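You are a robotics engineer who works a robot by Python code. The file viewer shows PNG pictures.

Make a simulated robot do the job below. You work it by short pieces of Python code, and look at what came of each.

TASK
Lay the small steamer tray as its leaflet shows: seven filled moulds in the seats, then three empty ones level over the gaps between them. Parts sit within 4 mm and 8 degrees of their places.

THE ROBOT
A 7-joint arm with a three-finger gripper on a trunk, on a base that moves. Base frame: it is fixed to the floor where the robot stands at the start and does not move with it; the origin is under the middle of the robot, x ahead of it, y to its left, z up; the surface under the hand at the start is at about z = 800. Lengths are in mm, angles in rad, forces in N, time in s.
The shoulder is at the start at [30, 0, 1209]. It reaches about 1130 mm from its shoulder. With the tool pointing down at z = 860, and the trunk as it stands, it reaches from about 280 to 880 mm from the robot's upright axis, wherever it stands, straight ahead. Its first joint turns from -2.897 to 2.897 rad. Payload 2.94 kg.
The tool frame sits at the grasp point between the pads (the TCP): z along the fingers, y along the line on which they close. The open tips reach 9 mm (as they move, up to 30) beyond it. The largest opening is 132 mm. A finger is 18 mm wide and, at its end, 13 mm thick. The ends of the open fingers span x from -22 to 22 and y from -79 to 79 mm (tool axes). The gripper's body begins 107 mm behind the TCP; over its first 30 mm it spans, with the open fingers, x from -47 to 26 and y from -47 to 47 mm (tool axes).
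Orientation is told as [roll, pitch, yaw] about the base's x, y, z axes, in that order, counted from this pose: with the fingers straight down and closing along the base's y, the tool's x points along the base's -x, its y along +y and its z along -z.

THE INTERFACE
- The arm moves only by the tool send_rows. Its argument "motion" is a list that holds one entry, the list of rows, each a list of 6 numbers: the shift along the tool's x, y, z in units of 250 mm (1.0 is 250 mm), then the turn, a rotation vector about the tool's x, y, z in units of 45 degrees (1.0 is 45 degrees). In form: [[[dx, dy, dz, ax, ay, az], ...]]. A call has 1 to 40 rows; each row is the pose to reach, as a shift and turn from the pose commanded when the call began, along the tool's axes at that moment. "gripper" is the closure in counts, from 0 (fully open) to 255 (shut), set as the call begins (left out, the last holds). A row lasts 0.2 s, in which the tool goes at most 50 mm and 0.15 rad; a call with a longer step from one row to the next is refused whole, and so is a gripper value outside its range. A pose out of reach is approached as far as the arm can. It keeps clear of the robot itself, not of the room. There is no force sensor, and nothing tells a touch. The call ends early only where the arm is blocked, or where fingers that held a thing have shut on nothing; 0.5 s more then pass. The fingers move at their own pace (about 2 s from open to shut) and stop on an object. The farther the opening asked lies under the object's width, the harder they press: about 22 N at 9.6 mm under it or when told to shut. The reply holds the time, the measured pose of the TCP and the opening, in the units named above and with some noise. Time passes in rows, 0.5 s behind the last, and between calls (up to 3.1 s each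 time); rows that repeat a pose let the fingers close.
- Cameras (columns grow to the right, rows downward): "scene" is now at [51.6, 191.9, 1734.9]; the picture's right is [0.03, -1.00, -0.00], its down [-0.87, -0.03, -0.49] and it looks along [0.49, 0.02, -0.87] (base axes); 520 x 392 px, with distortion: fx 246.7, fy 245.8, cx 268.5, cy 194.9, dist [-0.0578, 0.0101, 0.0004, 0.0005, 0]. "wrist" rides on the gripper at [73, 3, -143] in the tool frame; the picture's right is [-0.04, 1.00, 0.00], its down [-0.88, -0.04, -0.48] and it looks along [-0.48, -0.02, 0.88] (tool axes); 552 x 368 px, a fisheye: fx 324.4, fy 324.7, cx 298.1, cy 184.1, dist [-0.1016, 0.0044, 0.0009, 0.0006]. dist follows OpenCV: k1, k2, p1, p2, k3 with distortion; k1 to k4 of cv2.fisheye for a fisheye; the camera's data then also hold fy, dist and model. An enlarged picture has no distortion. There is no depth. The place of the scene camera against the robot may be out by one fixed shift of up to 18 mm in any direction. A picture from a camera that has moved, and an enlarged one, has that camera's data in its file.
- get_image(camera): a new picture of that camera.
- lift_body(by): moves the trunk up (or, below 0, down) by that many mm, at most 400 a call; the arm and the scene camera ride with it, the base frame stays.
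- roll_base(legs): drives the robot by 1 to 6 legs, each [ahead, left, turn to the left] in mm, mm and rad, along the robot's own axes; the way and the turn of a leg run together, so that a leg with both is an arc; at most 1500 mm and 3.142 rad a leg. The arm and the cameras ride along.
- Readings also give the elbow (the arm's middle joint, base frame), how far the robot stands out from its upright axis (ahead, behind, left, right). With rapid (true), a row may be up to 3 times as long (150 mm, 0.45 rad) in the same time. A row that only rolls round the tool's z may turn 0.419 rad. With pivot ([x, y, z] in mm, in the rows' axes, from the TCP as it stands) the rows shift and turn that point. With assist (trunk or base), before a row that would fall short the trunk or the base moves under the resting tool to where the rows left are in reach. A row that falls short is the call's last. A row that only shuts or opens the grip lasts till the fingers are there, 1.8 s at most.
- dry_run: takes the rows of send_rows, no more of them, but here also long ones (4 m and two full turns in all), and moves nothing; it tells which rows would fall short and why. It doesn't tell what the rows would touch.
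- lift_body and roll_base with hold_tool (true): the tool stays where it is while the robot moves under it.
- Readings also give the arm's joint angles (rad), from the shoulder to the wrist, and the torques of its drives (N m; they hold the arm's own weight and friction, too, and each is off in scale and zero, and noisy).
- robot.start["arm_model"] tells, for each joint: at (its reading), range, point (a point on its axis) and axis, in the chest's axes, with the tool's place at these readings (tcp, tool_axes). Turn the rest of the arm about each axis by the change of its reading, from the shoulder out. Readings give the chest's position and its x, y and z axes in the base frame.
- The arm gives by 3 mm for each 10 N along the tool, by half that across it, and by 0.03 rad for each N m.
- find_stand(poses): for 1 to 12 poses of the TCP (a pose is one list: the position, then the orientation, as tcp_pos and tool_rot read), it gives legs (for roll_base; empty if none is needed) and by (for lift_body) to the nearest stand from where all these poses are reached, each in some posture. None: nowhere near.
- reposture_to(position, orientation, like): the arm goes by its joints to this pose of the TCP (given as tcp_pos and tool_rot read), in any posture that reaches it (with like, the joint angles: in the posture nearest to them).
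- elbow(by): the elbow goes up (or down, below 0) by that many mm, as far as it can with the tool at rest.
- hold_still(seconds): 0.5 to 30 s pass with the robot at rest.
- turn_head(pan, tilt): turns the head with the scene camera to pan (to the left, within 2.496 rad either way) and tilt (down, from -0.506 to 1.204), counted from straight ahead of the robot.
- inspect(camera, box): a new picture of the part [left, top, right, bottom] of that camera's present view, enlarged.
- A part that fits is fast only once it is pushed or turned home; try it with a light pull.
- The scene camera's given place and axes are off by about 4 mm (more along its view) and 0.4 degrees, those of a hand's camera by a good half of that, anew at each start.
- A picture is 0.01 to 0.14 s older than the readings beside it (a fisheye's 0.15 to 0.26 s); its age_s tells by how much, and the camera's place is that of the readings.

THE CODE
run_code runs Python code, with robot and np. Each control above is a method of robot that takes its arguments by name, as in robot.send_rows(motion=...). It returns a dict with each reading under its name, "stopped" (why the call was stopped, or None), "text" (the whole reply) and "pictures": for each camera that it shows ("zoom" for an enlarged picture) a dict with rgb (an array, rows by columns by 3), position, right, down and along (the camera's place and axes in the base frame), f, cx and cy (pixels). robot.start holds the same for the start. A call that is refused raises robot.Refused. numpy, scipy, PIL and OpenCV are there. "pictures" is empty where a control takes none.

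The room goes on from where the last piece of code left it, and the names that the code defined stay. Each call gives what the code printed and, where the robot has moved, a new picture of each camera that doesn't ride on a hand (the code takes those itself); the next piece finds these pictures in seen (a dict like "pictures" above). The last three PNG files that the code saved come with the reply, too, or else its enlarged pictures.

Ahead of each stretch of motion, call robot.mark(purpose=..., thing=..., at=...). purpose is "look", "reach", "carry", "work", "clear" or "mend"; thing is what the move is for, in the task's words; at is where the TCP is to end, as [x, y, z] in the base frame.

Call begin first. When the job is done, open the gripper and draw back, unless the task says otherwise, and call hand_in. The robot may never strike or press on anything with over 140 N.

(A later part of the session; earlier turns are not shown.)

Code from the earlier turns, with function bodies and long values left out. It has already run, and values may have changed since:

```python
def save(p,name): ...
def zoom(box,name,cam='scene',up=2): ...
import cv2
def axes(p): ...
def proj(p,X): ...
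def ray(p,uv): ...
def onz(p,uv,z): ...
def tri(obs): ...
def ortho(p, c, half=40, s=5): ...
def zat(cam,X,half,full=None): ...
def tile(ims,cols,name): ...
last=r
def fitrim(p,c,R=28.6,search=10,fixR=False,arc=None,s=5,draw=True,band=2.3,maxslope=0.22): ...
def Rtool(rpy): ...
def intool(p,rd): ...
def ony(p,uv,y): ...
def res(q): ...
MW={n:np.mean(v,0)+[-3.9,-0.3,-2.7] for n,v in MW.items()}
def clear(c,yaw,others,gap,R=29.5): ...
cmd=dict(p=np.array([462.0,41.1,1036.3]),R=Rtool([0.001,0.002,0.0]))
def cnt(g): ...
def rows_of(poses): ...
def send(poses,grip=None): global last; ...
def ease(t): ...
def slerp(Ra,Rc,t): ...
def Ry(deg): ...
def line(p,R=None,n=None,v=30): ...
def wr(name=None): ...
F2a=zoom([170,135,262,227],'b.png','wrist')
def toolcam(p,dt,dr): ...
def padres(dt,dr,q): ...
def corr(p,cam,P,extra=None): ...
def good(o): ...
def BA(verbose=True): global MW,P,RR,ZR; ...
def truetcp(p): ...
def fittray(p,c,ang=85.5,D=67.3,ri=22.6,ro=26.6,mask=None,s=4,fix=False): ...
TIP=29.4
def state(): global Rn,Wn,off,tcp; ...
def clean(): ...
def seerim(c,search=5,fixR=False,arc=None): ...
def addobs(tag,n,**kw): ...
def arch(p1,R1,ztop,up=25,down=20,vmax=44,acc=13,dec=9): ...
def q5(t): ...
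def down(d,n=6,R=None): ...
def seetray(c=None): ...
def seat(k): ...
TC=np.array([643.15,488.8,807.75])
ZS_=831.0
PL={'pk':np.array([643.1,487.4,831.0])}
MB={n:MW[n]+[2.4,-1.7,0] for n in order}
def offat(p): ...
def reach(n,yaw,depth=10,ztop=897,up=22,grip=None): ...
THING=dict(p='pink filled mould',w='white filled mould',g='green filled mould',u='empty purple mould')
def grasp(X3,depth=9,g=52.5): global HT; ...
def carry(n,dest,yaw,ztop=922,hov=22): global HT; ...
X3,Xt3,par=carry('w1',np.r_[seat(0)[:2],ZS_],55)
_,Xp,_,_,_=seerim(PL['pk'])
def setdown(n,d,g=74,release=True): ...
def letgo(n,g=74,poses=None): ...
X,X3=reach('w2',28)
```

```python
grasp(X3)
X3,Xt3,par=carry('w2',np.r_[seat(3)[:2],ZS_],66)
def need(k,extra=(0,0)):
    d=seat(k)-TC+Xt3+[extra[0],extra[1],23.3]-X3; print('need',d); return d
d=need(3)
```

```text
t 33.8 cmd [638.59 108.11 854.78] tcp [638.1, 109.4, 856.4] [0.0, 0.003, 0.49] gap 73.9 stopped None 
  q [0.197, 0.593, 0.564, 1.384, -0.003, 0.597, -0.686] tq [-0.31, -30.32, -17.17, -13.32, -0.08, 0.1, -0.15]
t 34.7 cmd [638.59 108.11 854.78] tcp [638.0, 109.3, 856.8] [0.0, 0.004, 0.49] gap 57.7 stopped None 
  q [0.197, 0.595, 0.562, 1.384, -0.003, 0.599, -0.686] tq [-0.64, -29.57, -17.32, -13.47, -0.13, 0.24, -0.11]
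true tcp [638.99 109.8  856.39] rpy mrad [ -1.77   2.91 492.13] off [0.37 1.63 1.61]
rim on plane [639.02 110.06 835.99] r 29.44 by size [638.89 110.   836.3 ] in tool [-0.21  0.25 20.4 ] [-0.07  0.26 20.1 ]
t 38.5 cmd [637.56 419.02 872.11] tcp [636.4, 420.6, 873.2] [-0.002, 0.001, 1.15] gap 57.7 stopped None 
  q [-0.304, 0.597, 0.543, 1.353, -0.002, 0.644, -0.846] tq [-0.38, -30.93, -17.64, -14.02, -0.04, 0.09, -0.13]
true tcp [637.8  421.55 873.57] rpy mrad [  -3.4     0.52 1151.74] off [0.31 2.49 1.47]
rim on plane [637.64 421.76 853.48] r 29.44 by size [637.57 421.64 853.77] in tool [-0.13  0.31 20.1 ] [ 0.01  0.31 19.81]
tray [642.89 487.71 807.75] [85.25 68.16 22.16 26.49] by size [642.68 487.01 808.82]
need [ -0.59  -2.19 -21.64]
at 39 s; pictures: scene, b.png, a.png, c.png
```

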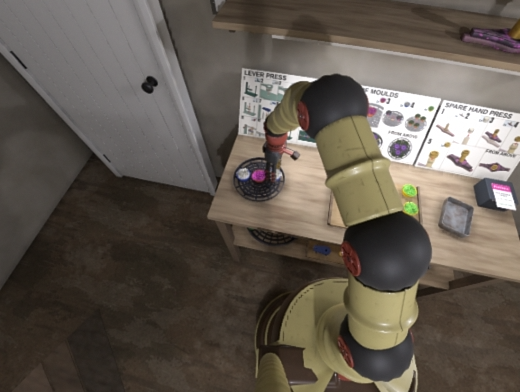

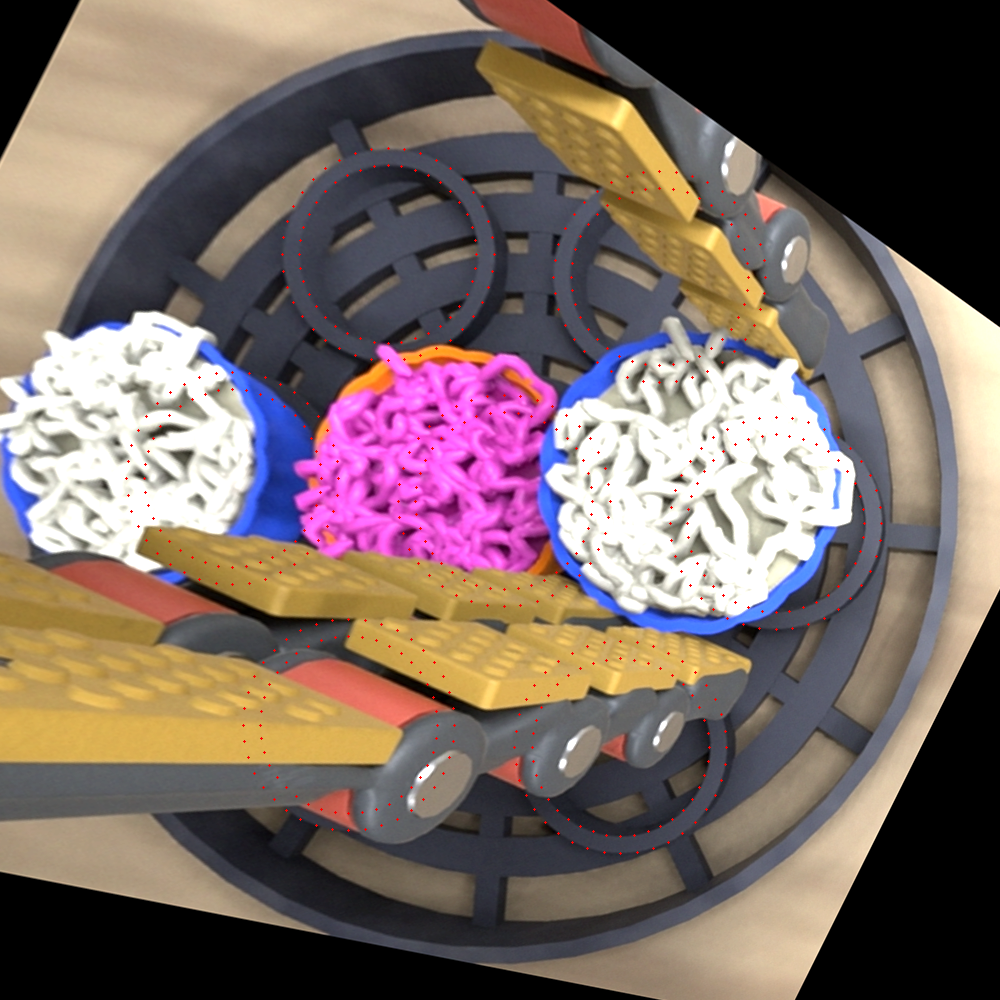

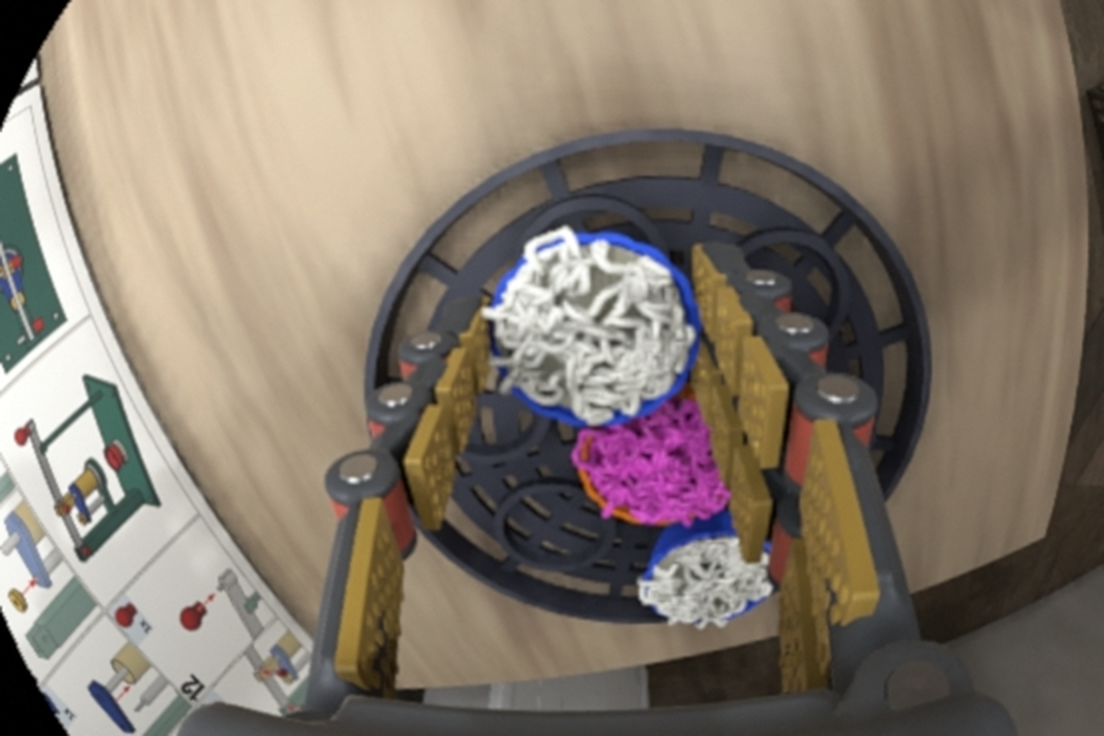

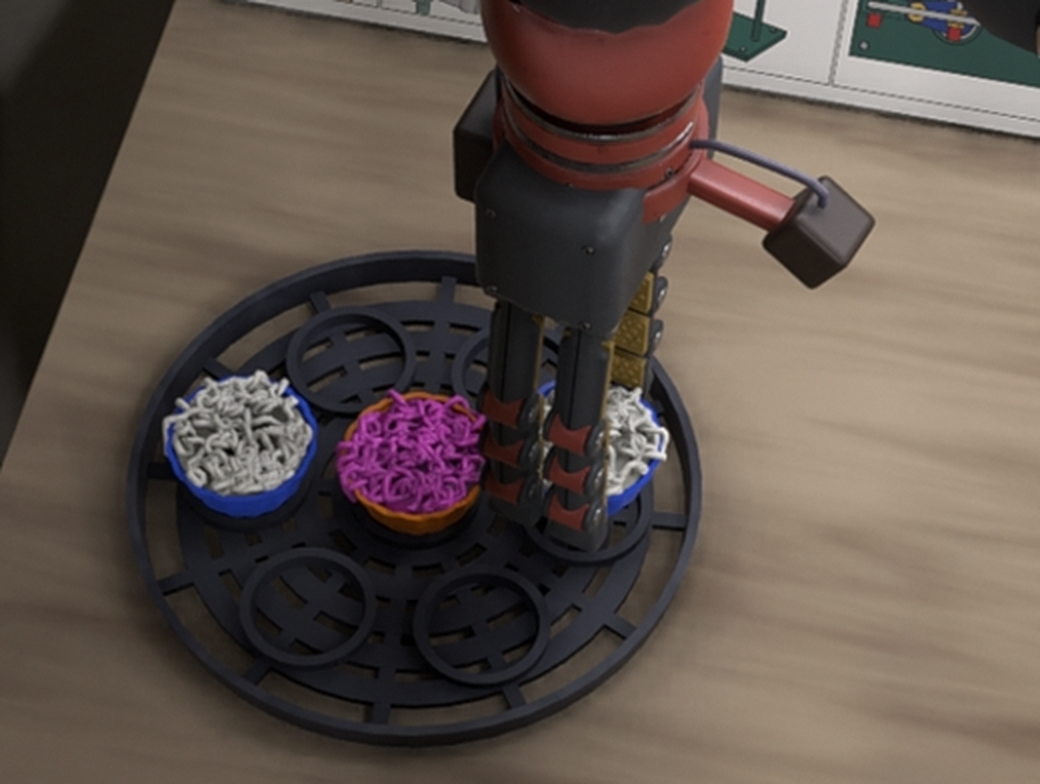

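```python
print(setdown('w2',[-0.5,-1.2,-21.7])-seat(3))
ys=np.arange(-50,51,5); print('   ',ys)
for k in (4,2): print('seat',k,np.array([int(clear(seat(k),np.radians(y),list(PL.values()),70,29.8)) for y in ys]))
```

```text
t 39.7 cmd [637.06 417.82 850.41] tcp [637.2, 419.3, 852.2] [-0.002, 0.003, 1.15] gap 57.7 stopped None 
  q [-0.3, 0.627, 0.553, 1.34, -0.002, 0.614, -0.848] tq [-0.2, -29.66, -17.16, -14.07, -0.08, 0.09, -0.15]
true tcp [636.43 421.51 851.61] rpy mrad [  -2.94    0.06 1150.78] off [-0.57  3.66  1.2 ]
t 40.7 cmd [637.06 417.82 850.41] tcp [635.8, 421.3, 851.4] [-0.001, 0.004, 1.15] gap 73.7 stopped None 
  q [-0.302, 0.628, 0.553, 1.339, -0.003, 0.618, -0.845] tq [-0.49, -30.43, -17.59, -13.92, -0.08, 0.21, -0.1]
true tcp [638.03 420.18 851.73] rpy mrad [  -3.57    1.19 1149.61] off [1.03 2.31 1.32]
rim on plane [637.69 420.02 831.92] r 29.32 by size [637.77 420.17 831.55] in tool [ 0.27  0.31 19.81] [ 0.09  0.31 20.18]
tray [644.5  488.09 807.75] [85.37 67.77 22.3  26.42] by size [644.53 488.16 807.66]
moved in hand [ 0.08 -0.01  0.37]
placed [636.39 420.81 831.64]
[-1.06 -0.43 23.89]
    [-50 -45 -40 -35 -30 -25 -20 -15 -10  -5   0   5  10  15  20  25  30  35  40  45  50]
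seat 4 [ -9  -7  -5  -1   1   5   9  13  10   7   3   0  -3  -7 -11 -14 -15 -15 -13 -12 -11]
seat 2 [-13 -14 -15 -14 -11  -7  -3   0   3   6  10  12   8   4   0  -3  -6  -9 -11 -11 -10]
at 41 s; pictures: scene, b.png, a.png, c.png
```

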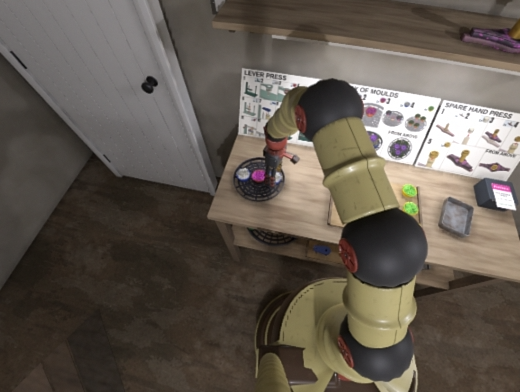

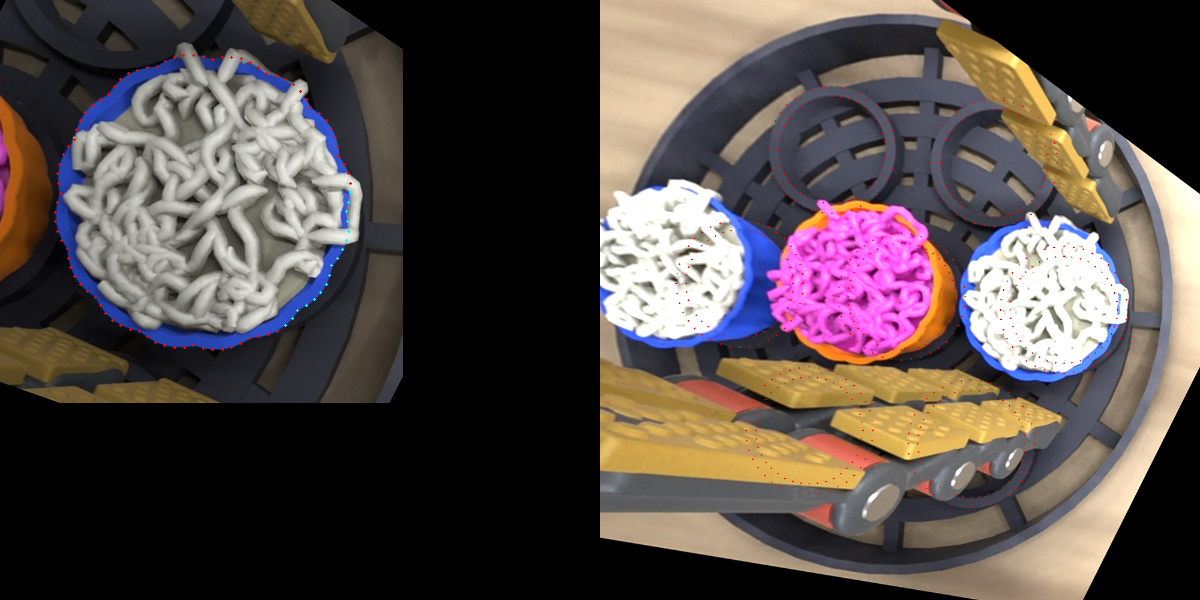

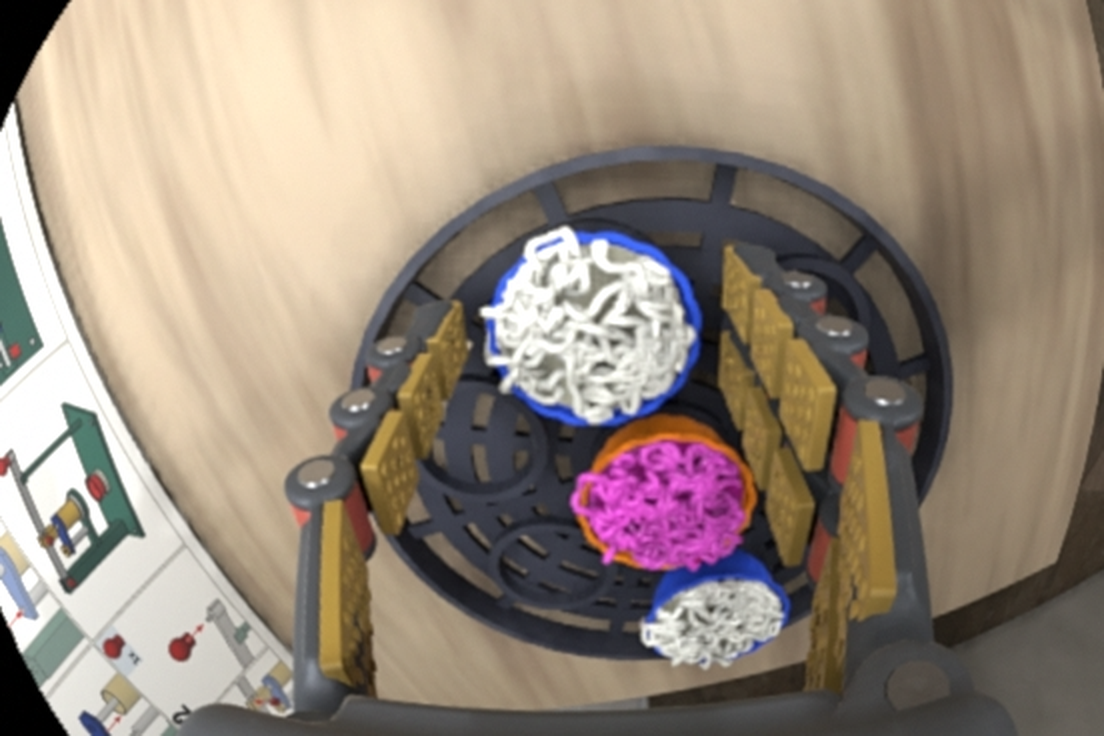

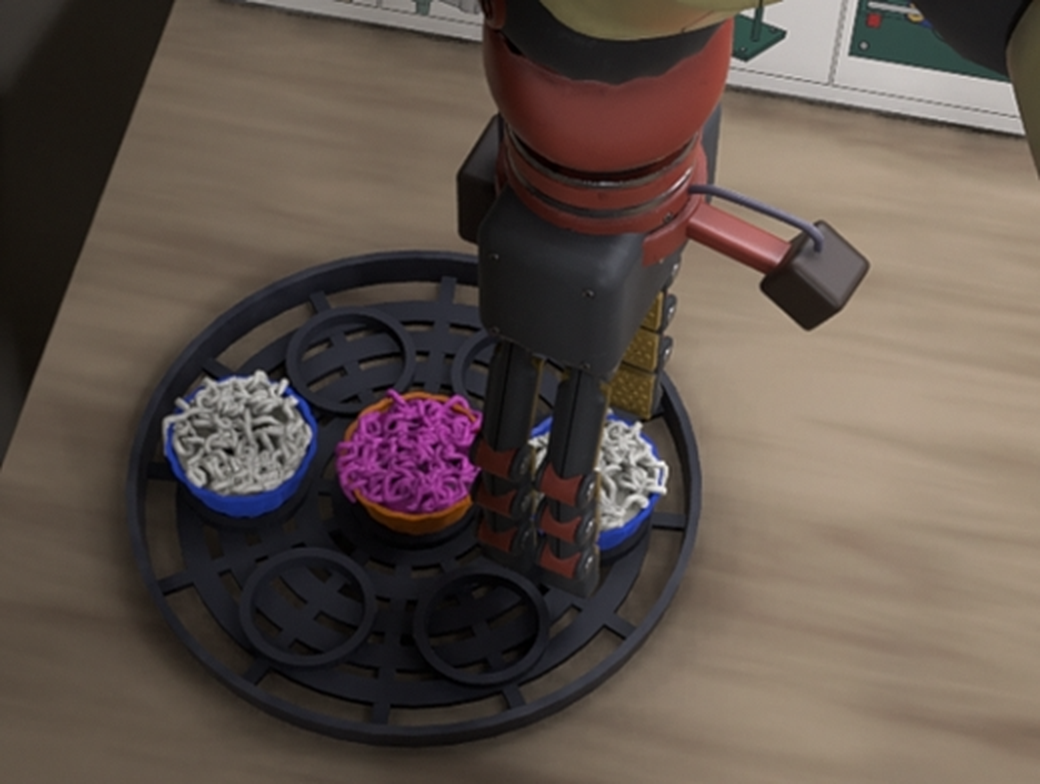

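```python
def onx(p,uv,x):
    d=ray(p,uv); o=np.array(p['position']); return o+d*((x-o[0])/d[:,0])[:,None]
a=toolcam(F2a,P[:3],P[3:6]/1000)
print(onx(a,np.array([(698,235),(657,232),(610,225),(560,230),(500,247),(450,262),(432,290),(420,340),(372,415),(125,530)])/2,8.8)-[0,-39.4,26.6])
X,X3=reach('g1',10)
```

```text
[[  8.8   -0.48   0.66]
 [  8.8   -2.74   1.3 ]
 [  8.8   -5.46   2.54]
 [  8.8   -7.99   2.14]
 [  8.8  -10.64   0.17]
 [  8.8  -12.79  -1.57]
 [  8.8  -12.77  -5.13]
 [  8.8  -11.72 -11.3 ]
 [  8.8  -11.7  -19.73]
 [  8.8  -19.55 -30.62]]
t 45.3 cmd [451.85 -30.48 879.76] tcp [450.1, -29.6, 880.8] [0.0, 0.0, 0.174] gap 73.7 stopped None 
  q [0.555, 0.304, 0.695, 1.707, 0.003, 0.433, -0.73] tq [-0.24, -23.74, -15.51, -10.53, -0.03, 0.28, -0.15]
true tcp [450.97 -27.71 881.22] rpy mrad [ -1.54  -1.5  173.72] off [-0.84  2.74  1.45]
rim on plane [450.52 -27.65 834.94] r 29.62 by size [449.92 -27.73 836.41] in tool [ 0.5   0.2  46.27] [ 1.11  0.23 44.81]
from expected [-2.02  1.68  0.46]
at 45 s; pictures: scene, b.png, a.png
```

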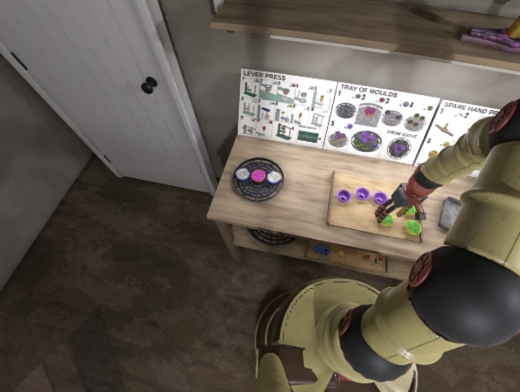

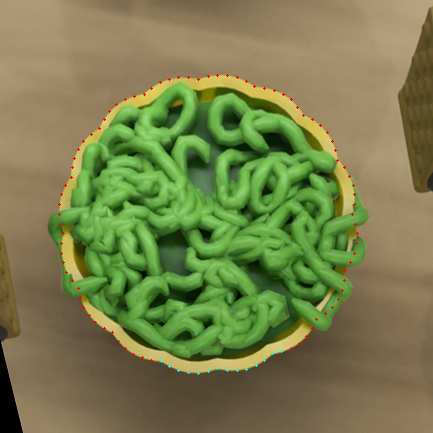

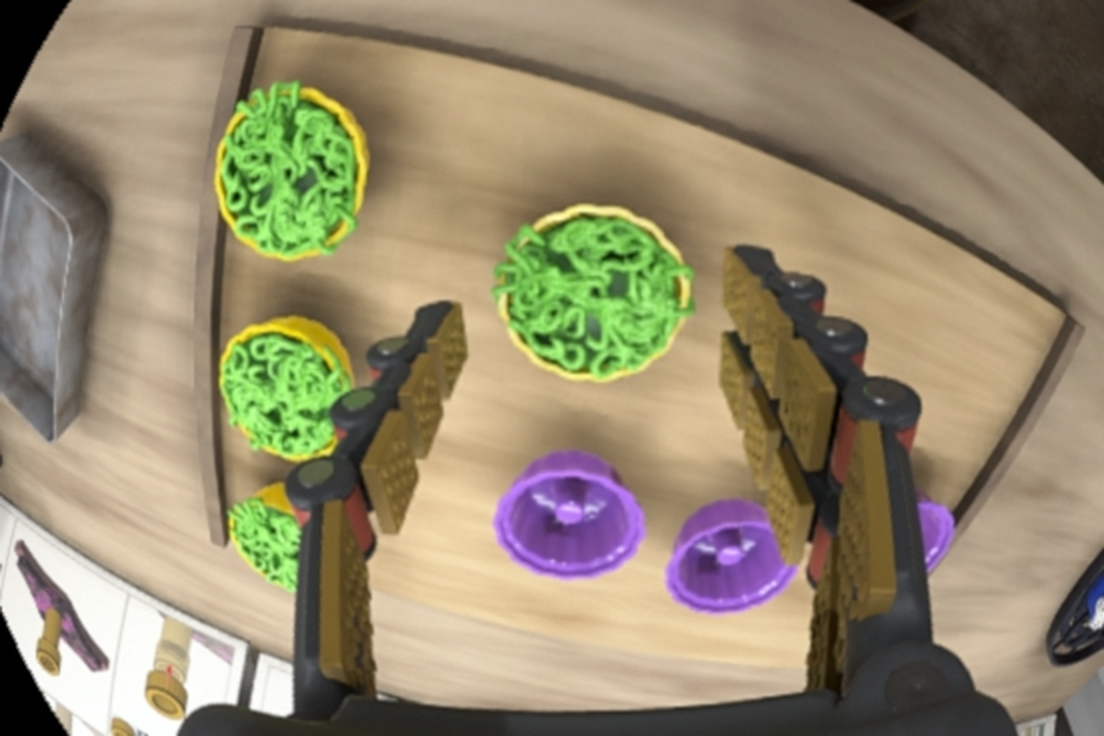

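```python
grasp(X3,depth=5.5)
X3,Xt3,par=carry('g1',np.r_[seat(4)[:2]+[0.5,-1.1],ZS_],-15,ztop=925)
d=need(4,(0.5,-1.1))
```

```text
t 46.5 cmd [450.42 -30.5  858.86] tcp [449.7, -29.0, 859.9] [0.002, 0.0, 0.172] gap 73.7 stopped None 
  q [0.559, 0.337, 0.712, 1.691, 0.003, 0.4, -0.735] tq [-0.64, -24.01, -15.12, -9.81, -0.11, 0.08, -0.08]
t 47.5 cmd [450.42 -30.5  858.86] tcp [449.5, -28.8, 859.5] [0.002, 0.002, 0.172] gap 57.7 stopped None 
  q [0.559, 0.339, 0.712, 1.691, 0.005, 0.4, -0.735] tq [-0.66, -23.29, -15.23, -10.48, -0.16, 0.23, -0.08]
true tcp [449.88 -28.45 859.82] rpy mrad [  0.15   1.02 173.43] off [-0.57  2.04  0.97]
rim on plane [450.71 -28.17 835.92] r 29.24 by size [451.08 -28.12 835.14] in tool [-0.89  0.14 23.9 ] [-1.27  0.12 24.69]
t 52.5 cmd [697.96 447.08 876.74] tcp [695.6, 448.2, 878.2] [-0.003, -0.005, -0.266] gap 57.7 stopped None 
  q [-0.318, 0.737, 0.463, 1.162, -0.007, 0.771, 0.586] tq [-1.04, -32.95, -19.08, -16.66, -0.16, 0.14, -0.08]
true tcp [696.47 448.75 878.48] rpy mrad [  -6.42   -4.81 -263.52] off [-1.43  1.5   1.74]
rim on plane [697.79 448.29 853.8 ] r 29.47 by size [697.57 448.37 854.27] in tool [-1.27  0.07 24.69] [-1.05  0.08 24.21]
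tray [641.4  487.75 807.75] [85.33 67.96 22.21 26.4 ] by size [641.36 487.71 808.25]
need [ -0.06  -0.46 -22.72]
at 53 s; pictures: scene, b.png, a.png, c.png
```

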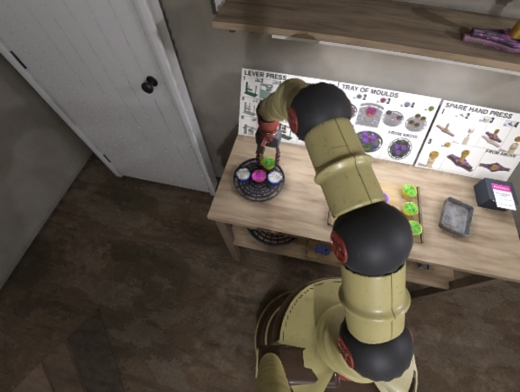

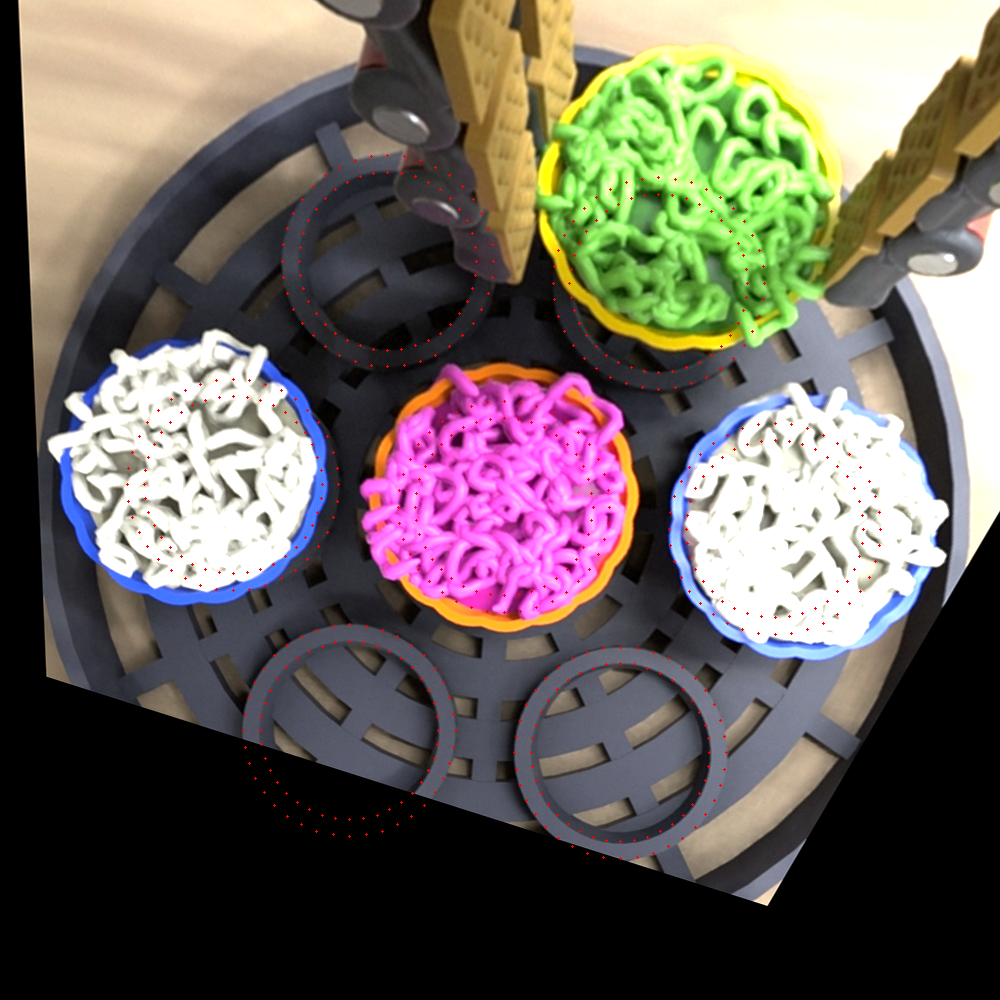

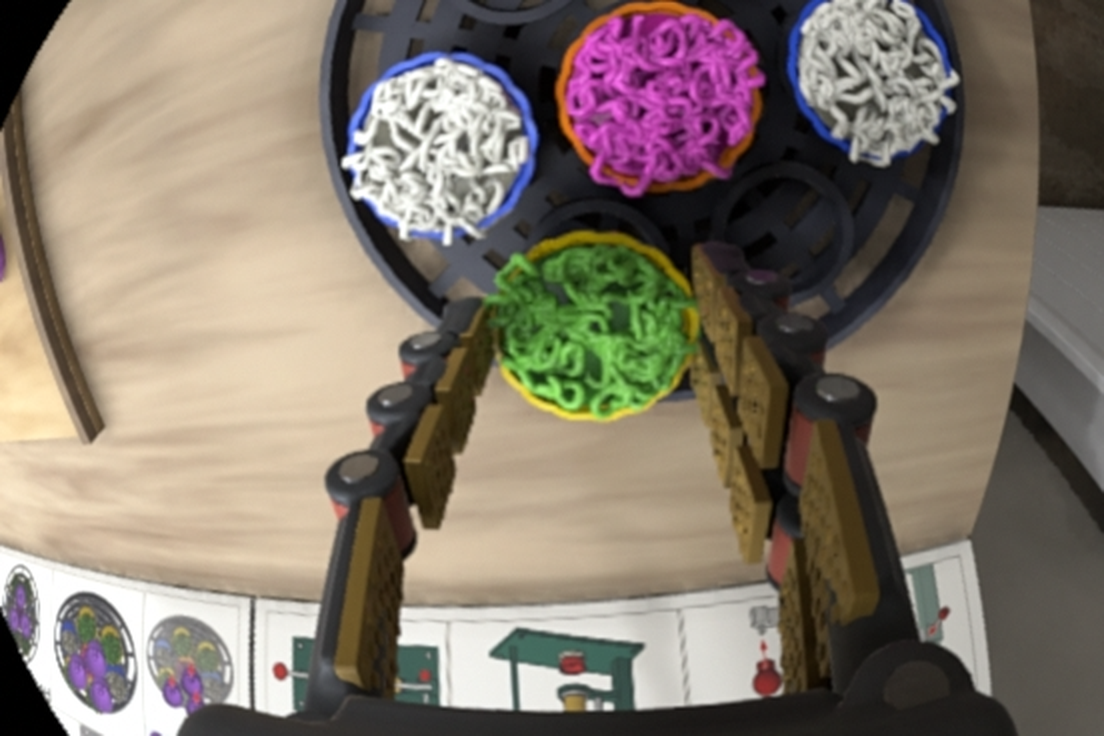

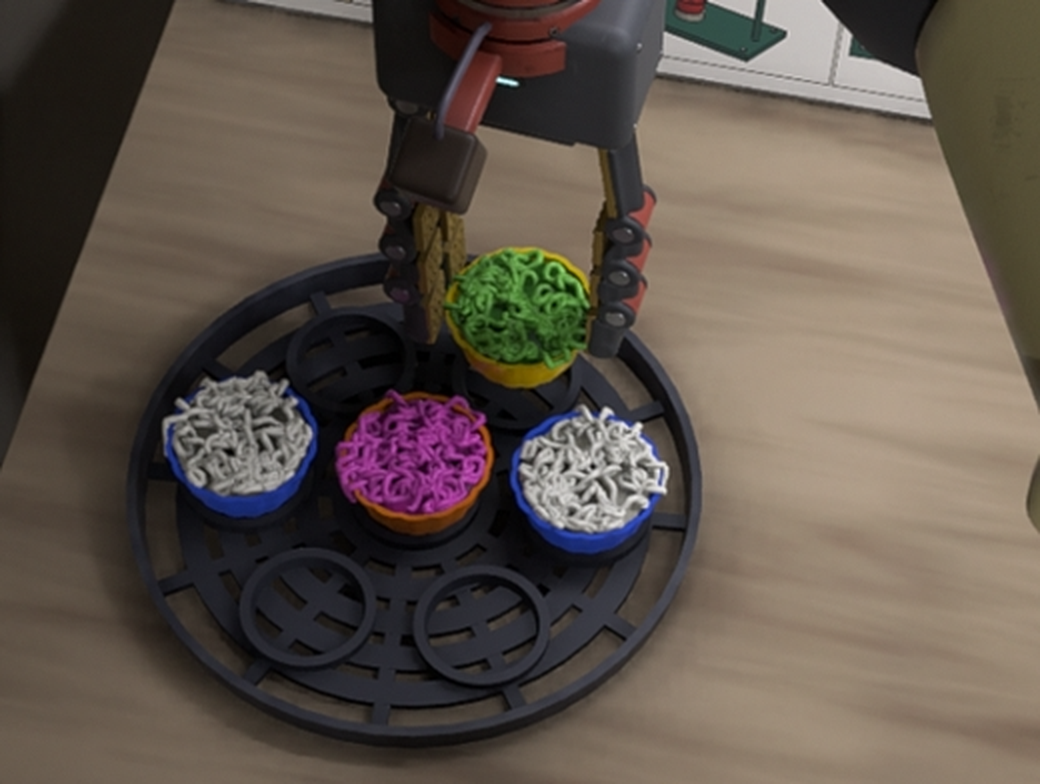

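```python
print(setdown('g1',[0.1,-0.2,-22.7],g=72)-seat(4))
```

```text
t 54.0 cmd [698.06 446.88 854.04] tcp [698.0, 448.1, 856.6] [-0.003, -0.005, -0.264] gap 57.7 stopped None 
  q [-0.316, 0.785, 0.44, 1.168, -0.007, 0.742, 0.586] tq [0.29, -32.79, -18.03, -15.63, -0.17, 0.04, -0.14]
true tcp [697.37 448.63 855.02] rpy mrad [  -5.78   -4.03 -263.97] off [-0.63  1.6   0.98]
t 54.8 cmd [698.06 446.88 854.04] tcp [697.8, 447.7, 856.4] [-0.005, -0.003, -0.264] gap 71.7 stopped None 
  q [-0.316, 0.785, 0.44, 1.166, -0.007, 0.744, 0.586] tq [-0.69, -34.11, -18.59, -15.41, -0.11, 0.05, -0.06]
true tcp [697.31 448.3  854.76] rpy mrad [  -6.97   -3.19 -263.94] off [-0.72  1.25  0.73]
rim on plane [697.85 448.12 830.55] r 29.4 by size [697.83 448.13 830.61] in tool [-0.49  0.13 24.21] [-0.47  0.13 24.16]
tray [642.08 488.59 807.75] [85.21 67.68 22.16 26.41] by size [642.11 488.62 807.42]
moved in hand [ 0.58  0.06 -0.06]
placed [698.86 448.31 830.94]
[ 0.05 -1.78 23.19]
at 55 s; pictures: scene, b.png, a.png, c.png
```

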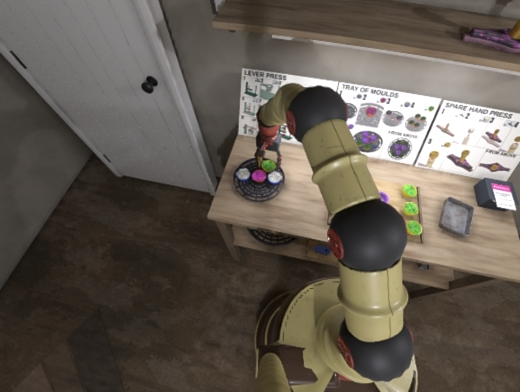

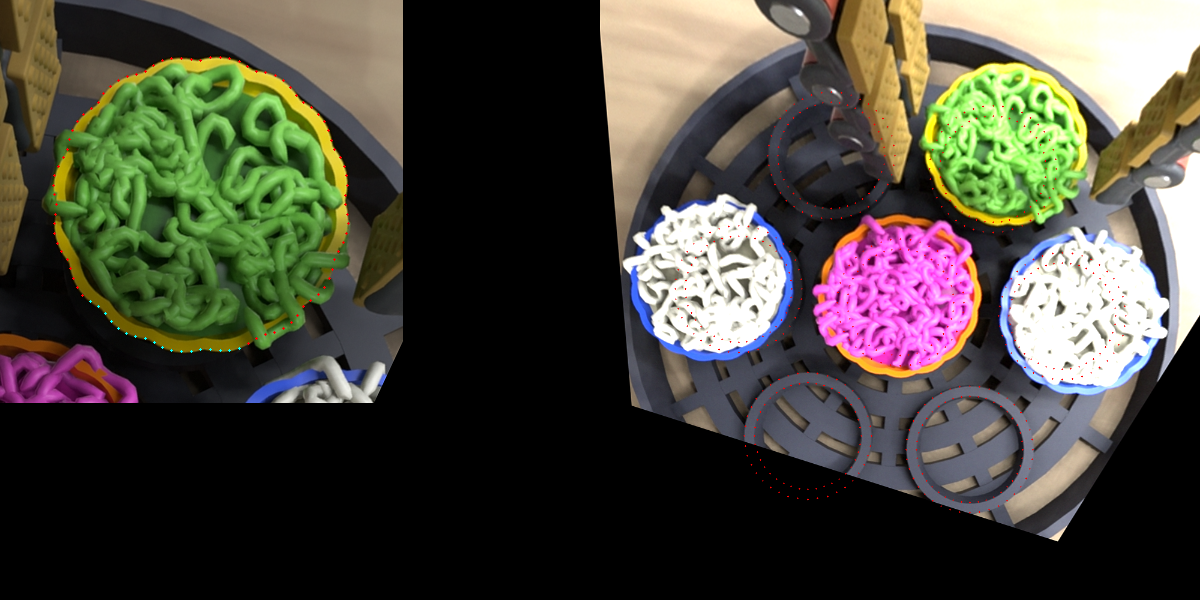

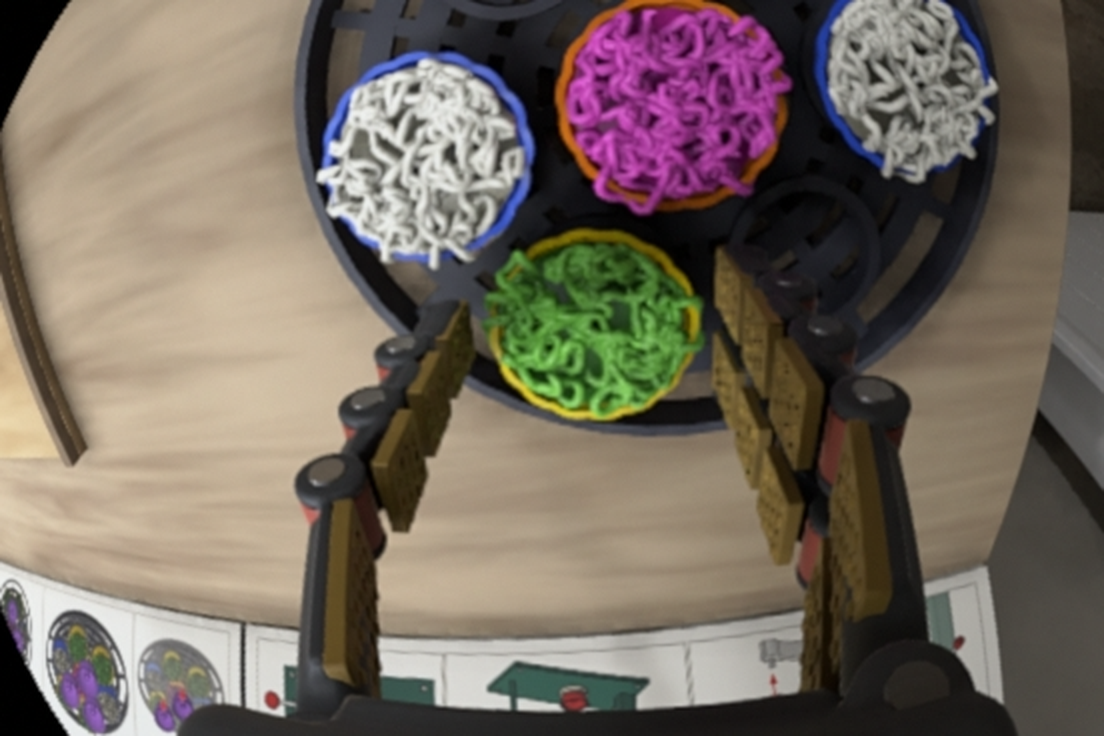

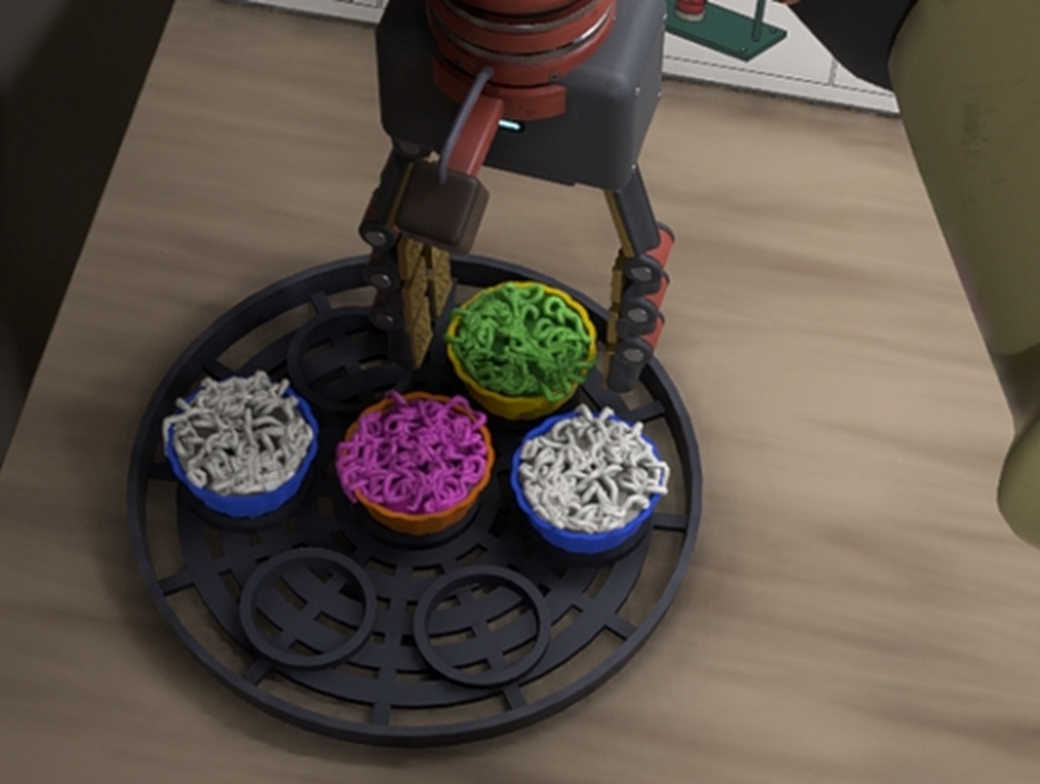

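```python
for n in ('g2','g3','g4','u1','u2','u3'): MB[n]=MW[n]+[1.3,-1.4,0]
X,X3=reach('g2',0)
```

```text
t 60.0 cmd [ 418.25 -133.76  879.62] tcp [417.2, -132.0, 881.3] [0.005, 0.001, 0.003] gap 71.7 stopped None 
  q [0.757, 0.38, 0.642, 1.63, 0.007, 0.487, -0.764] tq [-0.51, -25.43, -15.85, -11.48, -0.09, 0.13, -0.15]
true tcp [ 417.19 -131.94  881.69] rpy mrad [ 1.08 -1.3   1.42] off [-1.04  1.84  2.07]
rim on plane [ 418.66 -130.38  834.94] r 29.66 by size [ 417.95 -130.36  836.63] in tool [-1.42  1.51 46.75] [-0.71  1.53 45.06]
from expected [-0.4   2.56  0.69]
at 60 s; pictures: scene, b.png, a.png
```

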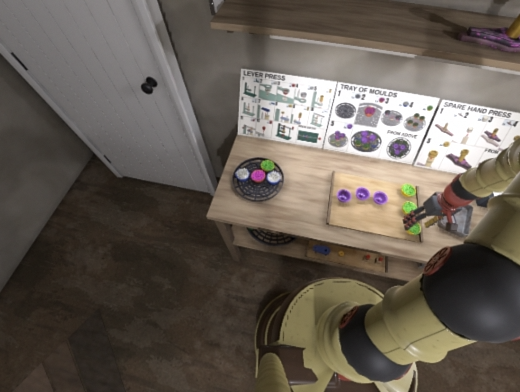

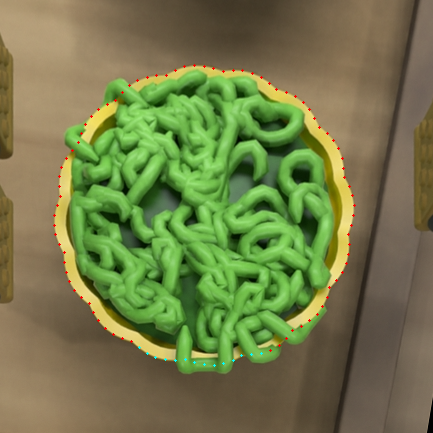

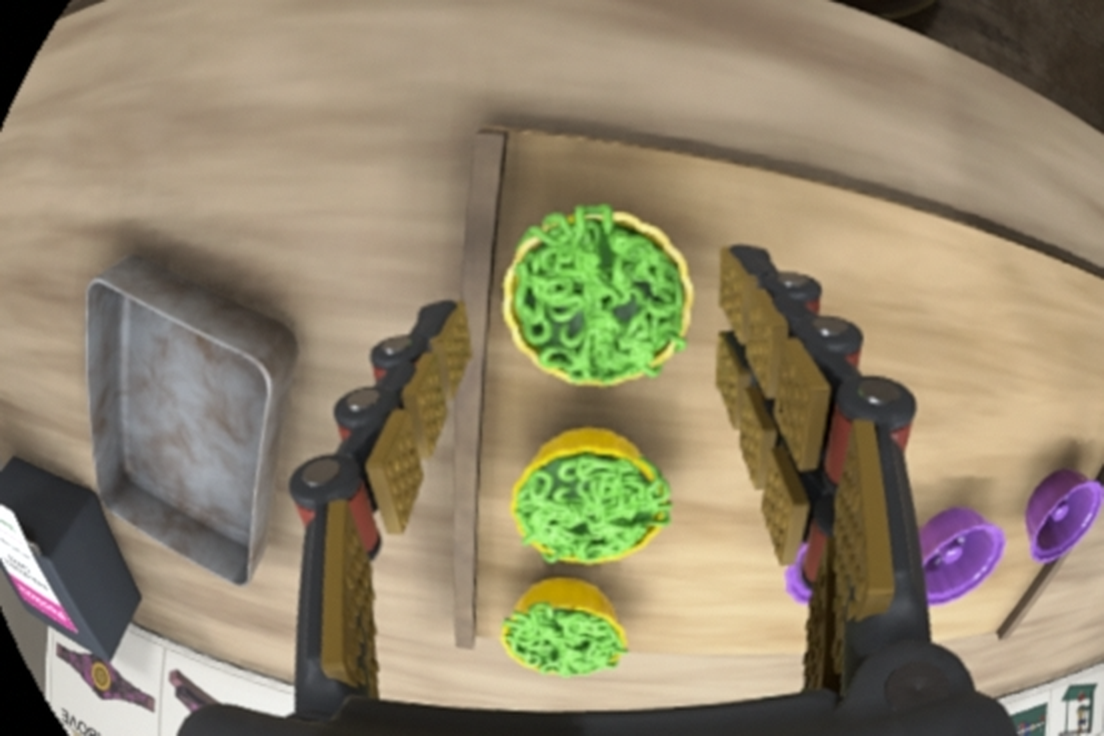

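```python
grasp(X3,depth=7)
X3,Xt3,par=carry('g2',np.r_[seat(2)[:2]+[-0.6,-0.9],ZS_],5,ztop=923)
d=need(2,(-0.6,-0.9))
```

```text
t 61.3 cmd [ 418.66 -132.23  856.96] tcp [417.4, -130.6, 857.9] [0.005, 0.001, 0.003] gap 71.7 stopped None 
  q [0.754, 0.417, 0.66, 1.613, 0.009, 0.45, -0.763] tq [-0.73, -25.3, -15.9, -11.66, -0.09, 0.1, -0.06]
t 62.5 cmd [ 418.66 -132.23  856.96] tcp [417.5, -130.6, 858.2] [0.005, 0.001, 0.003] gap 57.7 stopped None 
  q [0.754, 0.417, 0.658, 1.613, 0.009, 0.452, -0.763] tq [-0.46, -25.35, -15.81, -11.11, -0.09, 0.12, -0.14]
true tcp [ 418.5  -130.56  859.14] rpy mrad [ 4.03 -0.69  0.93] off [-0.14  1.76  2.17]
rim on plane [ 418.54 -130.5   836.74] r 29.33 by size [ 418.68 -130.5   836.44] in tool [-0.02 -0.03 22.4 ] [-0.16 -0.04 22.7 ]
t 67.8 cmd [580.93 456.94 874.76] tcp [579.4, 457.3, 875.5] [-0.001, 0.003, 0.085] gap 57.7 stopped None 
  q [-0.391, 0.506, 0.588, 1.464, 0.002, 0.583, 0.305] tq [-0.26, -28.2, -17.29, -13.74, -0.07, 0.23, -0.11]
true tcp [579.77 458.91 876.56] rpy mrad [-2.06  2.06 85.27] off [-1.19  1.93  1.79]
rim on plane [579.93 458.8  853.86] r 29.38 by size [579.94 458.8  853.83] in tool [-0.19 -0.08 22.7 ] [-0.2  -0.08 22.73]
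tray [642.06 487.72 807.75] [85.24 67.79 22.45 26.59] by size [642.09 487.73 807.71]
need [  0.19  -0.82 -22.82]
at 68 s; pictures: scene, b.png, a.png, c.png
```

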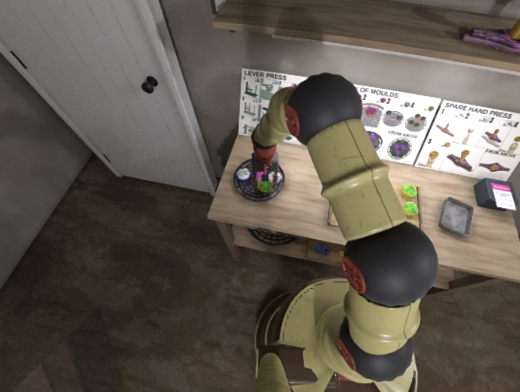

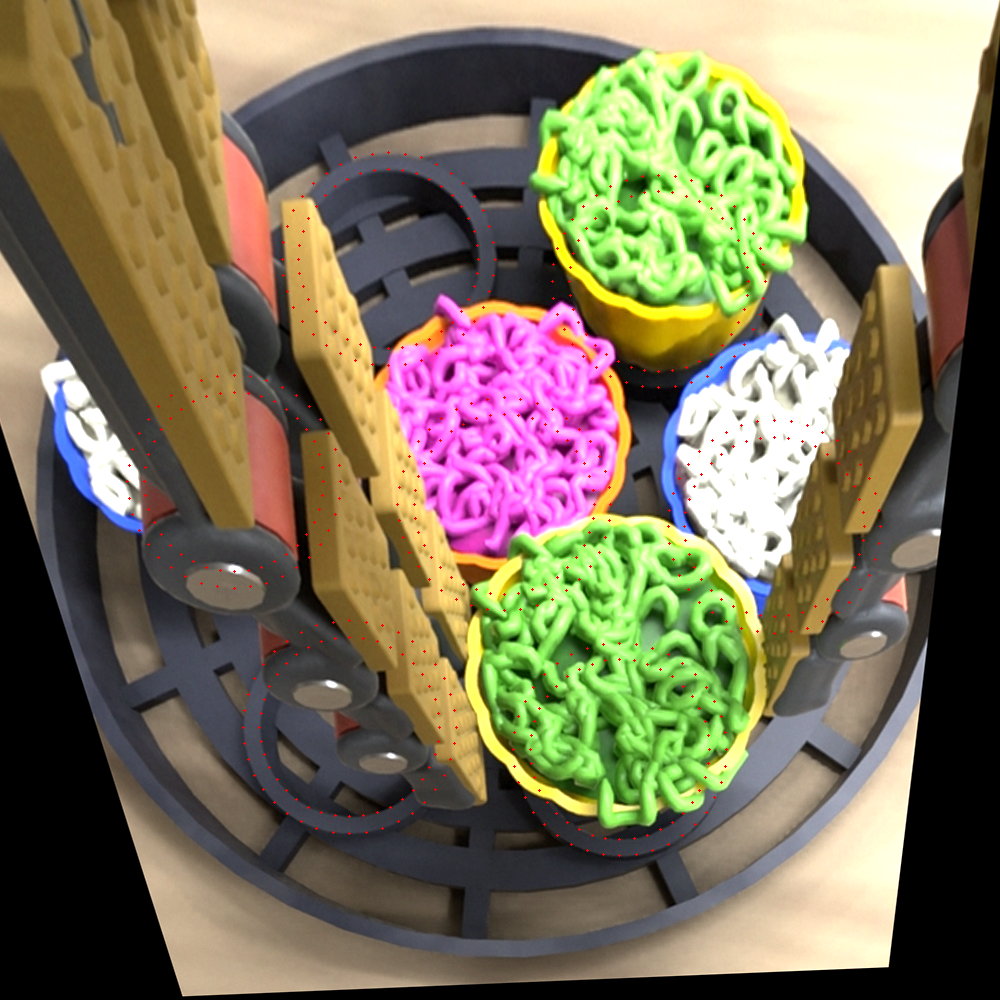

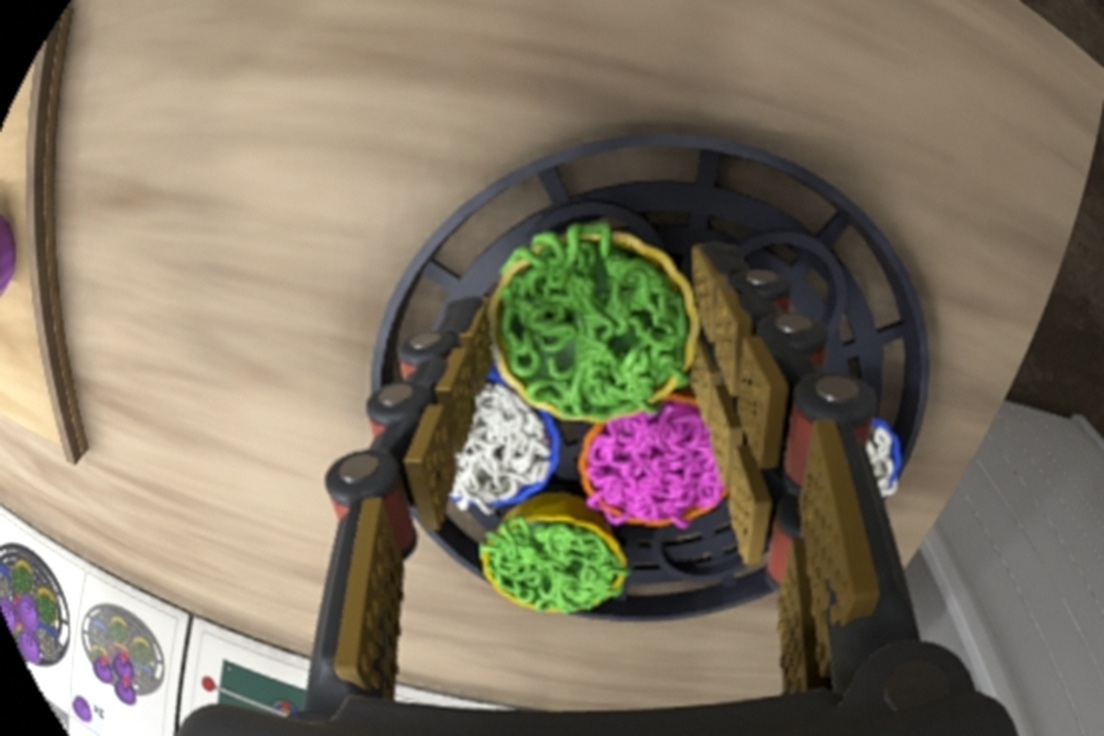

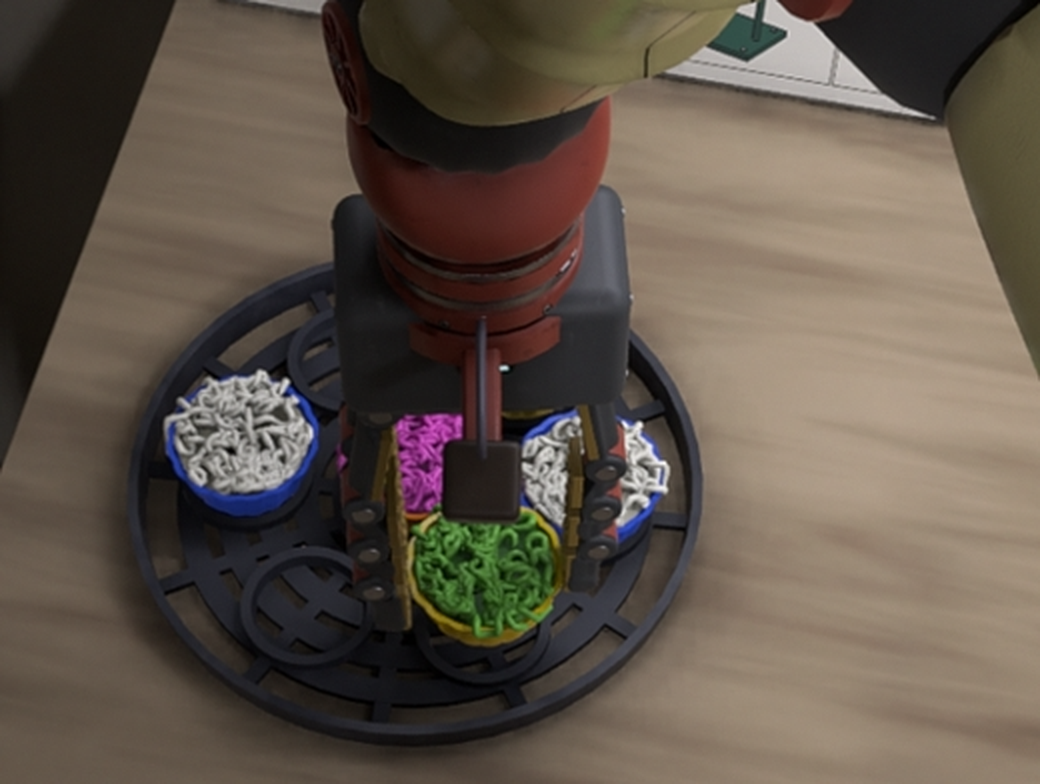

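```python
print(setdown('g2',[0.4,-0.2,-22.6],g=72)-seat(2))
for k,y0 in ((5,-35),(1,25)):
    ys=np.arange(y0-4,y0+4.1,1); print(ys)
    for sh in (0,1,1.5):
        c=seat(k)+sh*np.array([-np.sin(np.radians(y0)),np.cos(np.radians(y0)),0])
        print(k,sh,np.array([clear(c,np.radians(y),list(PL.values()),57.7,29.6) for y in ys]))
```

```text
t 69.0 cmd [581.33 456.74 852.16] tcp [579.4, 457.9, 854.1] [-0.001, 0.003, 0.085] gap 57.7 stopped None 
  q [-0.391, 0.543, 0.599, 1.443, 0.0, 0.555, 0.307] tq [-0.36, -29.74, -16.91, -12.81, -0.07, 0.05, -0.13]
true tcp [580.38 458.06 854.56] rpy mrad [-1.89  3.42 84.44] off [-1.02  1.28  2.39]
t 70.0 cmd [581.33 456.74 852.16] tcp [580.4, 458.6, 853.7] [-0.001, 0.003, 0.085] gap 71.7 stopped None 
  q [-0.393, 0.559, 0.572, 1.459, 0.0, 0.55, 0.309] tq [-0.54, -28.98, -16.67, -13.16, -0.1, 0.1, -0.11]
true tcp [580.9  458.03 853.06] rpy mrad [-4.03  2.07 83.94] off [-0.47  1.21  0.9 ]
rim on plane [581.37 457.98 830.34] r 29.49 by size [581.11 457.98 830.89] in tool [-0.51  0.   22.73] [-0.25  0.01 22.17]
tray [642.51 487.32 807.75] [85.3  67.89 21.96 26.68] by size [642.32 487.27 808.01]
moved in hand [-0.05  0.09 -0.56]
placed [581.94 459.5  830.63]
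[ 0.15 -0.45 22.88]
[-39. -38. -37. -36. -35. -34. -33. -32. -31.]
5 0 [-1.32 -0.91 -0.48 -0.02  0.45  0.95  1.27  0.81  0.37]
5 1 [-0.64 -0.25  0.16  0.6   1.07  1.55  1.88  1.43  1.01]
5 1.5 [-0.3   0.09  0.49  0.93  1.38  1.86  2.19  1.75  1.34]
[21. 22. 23. 24. 25. 26. 27. 28. 29.]
1 0 [-1.16 -0.73 -0.28  0.2   0.7   0.28 -0.18 -0.63 -1.04]
1 1 [-0.51 -0.1   0.34  0.8   1.28  0.9   0.45  0.02 -0.38]
1 1.5 [-0.18  0.23  0.66  1.11  1.58  1.21  0.77  0.36 -0.04]
at 70 s; pictures: scene, b.png, a.png, c.png
```

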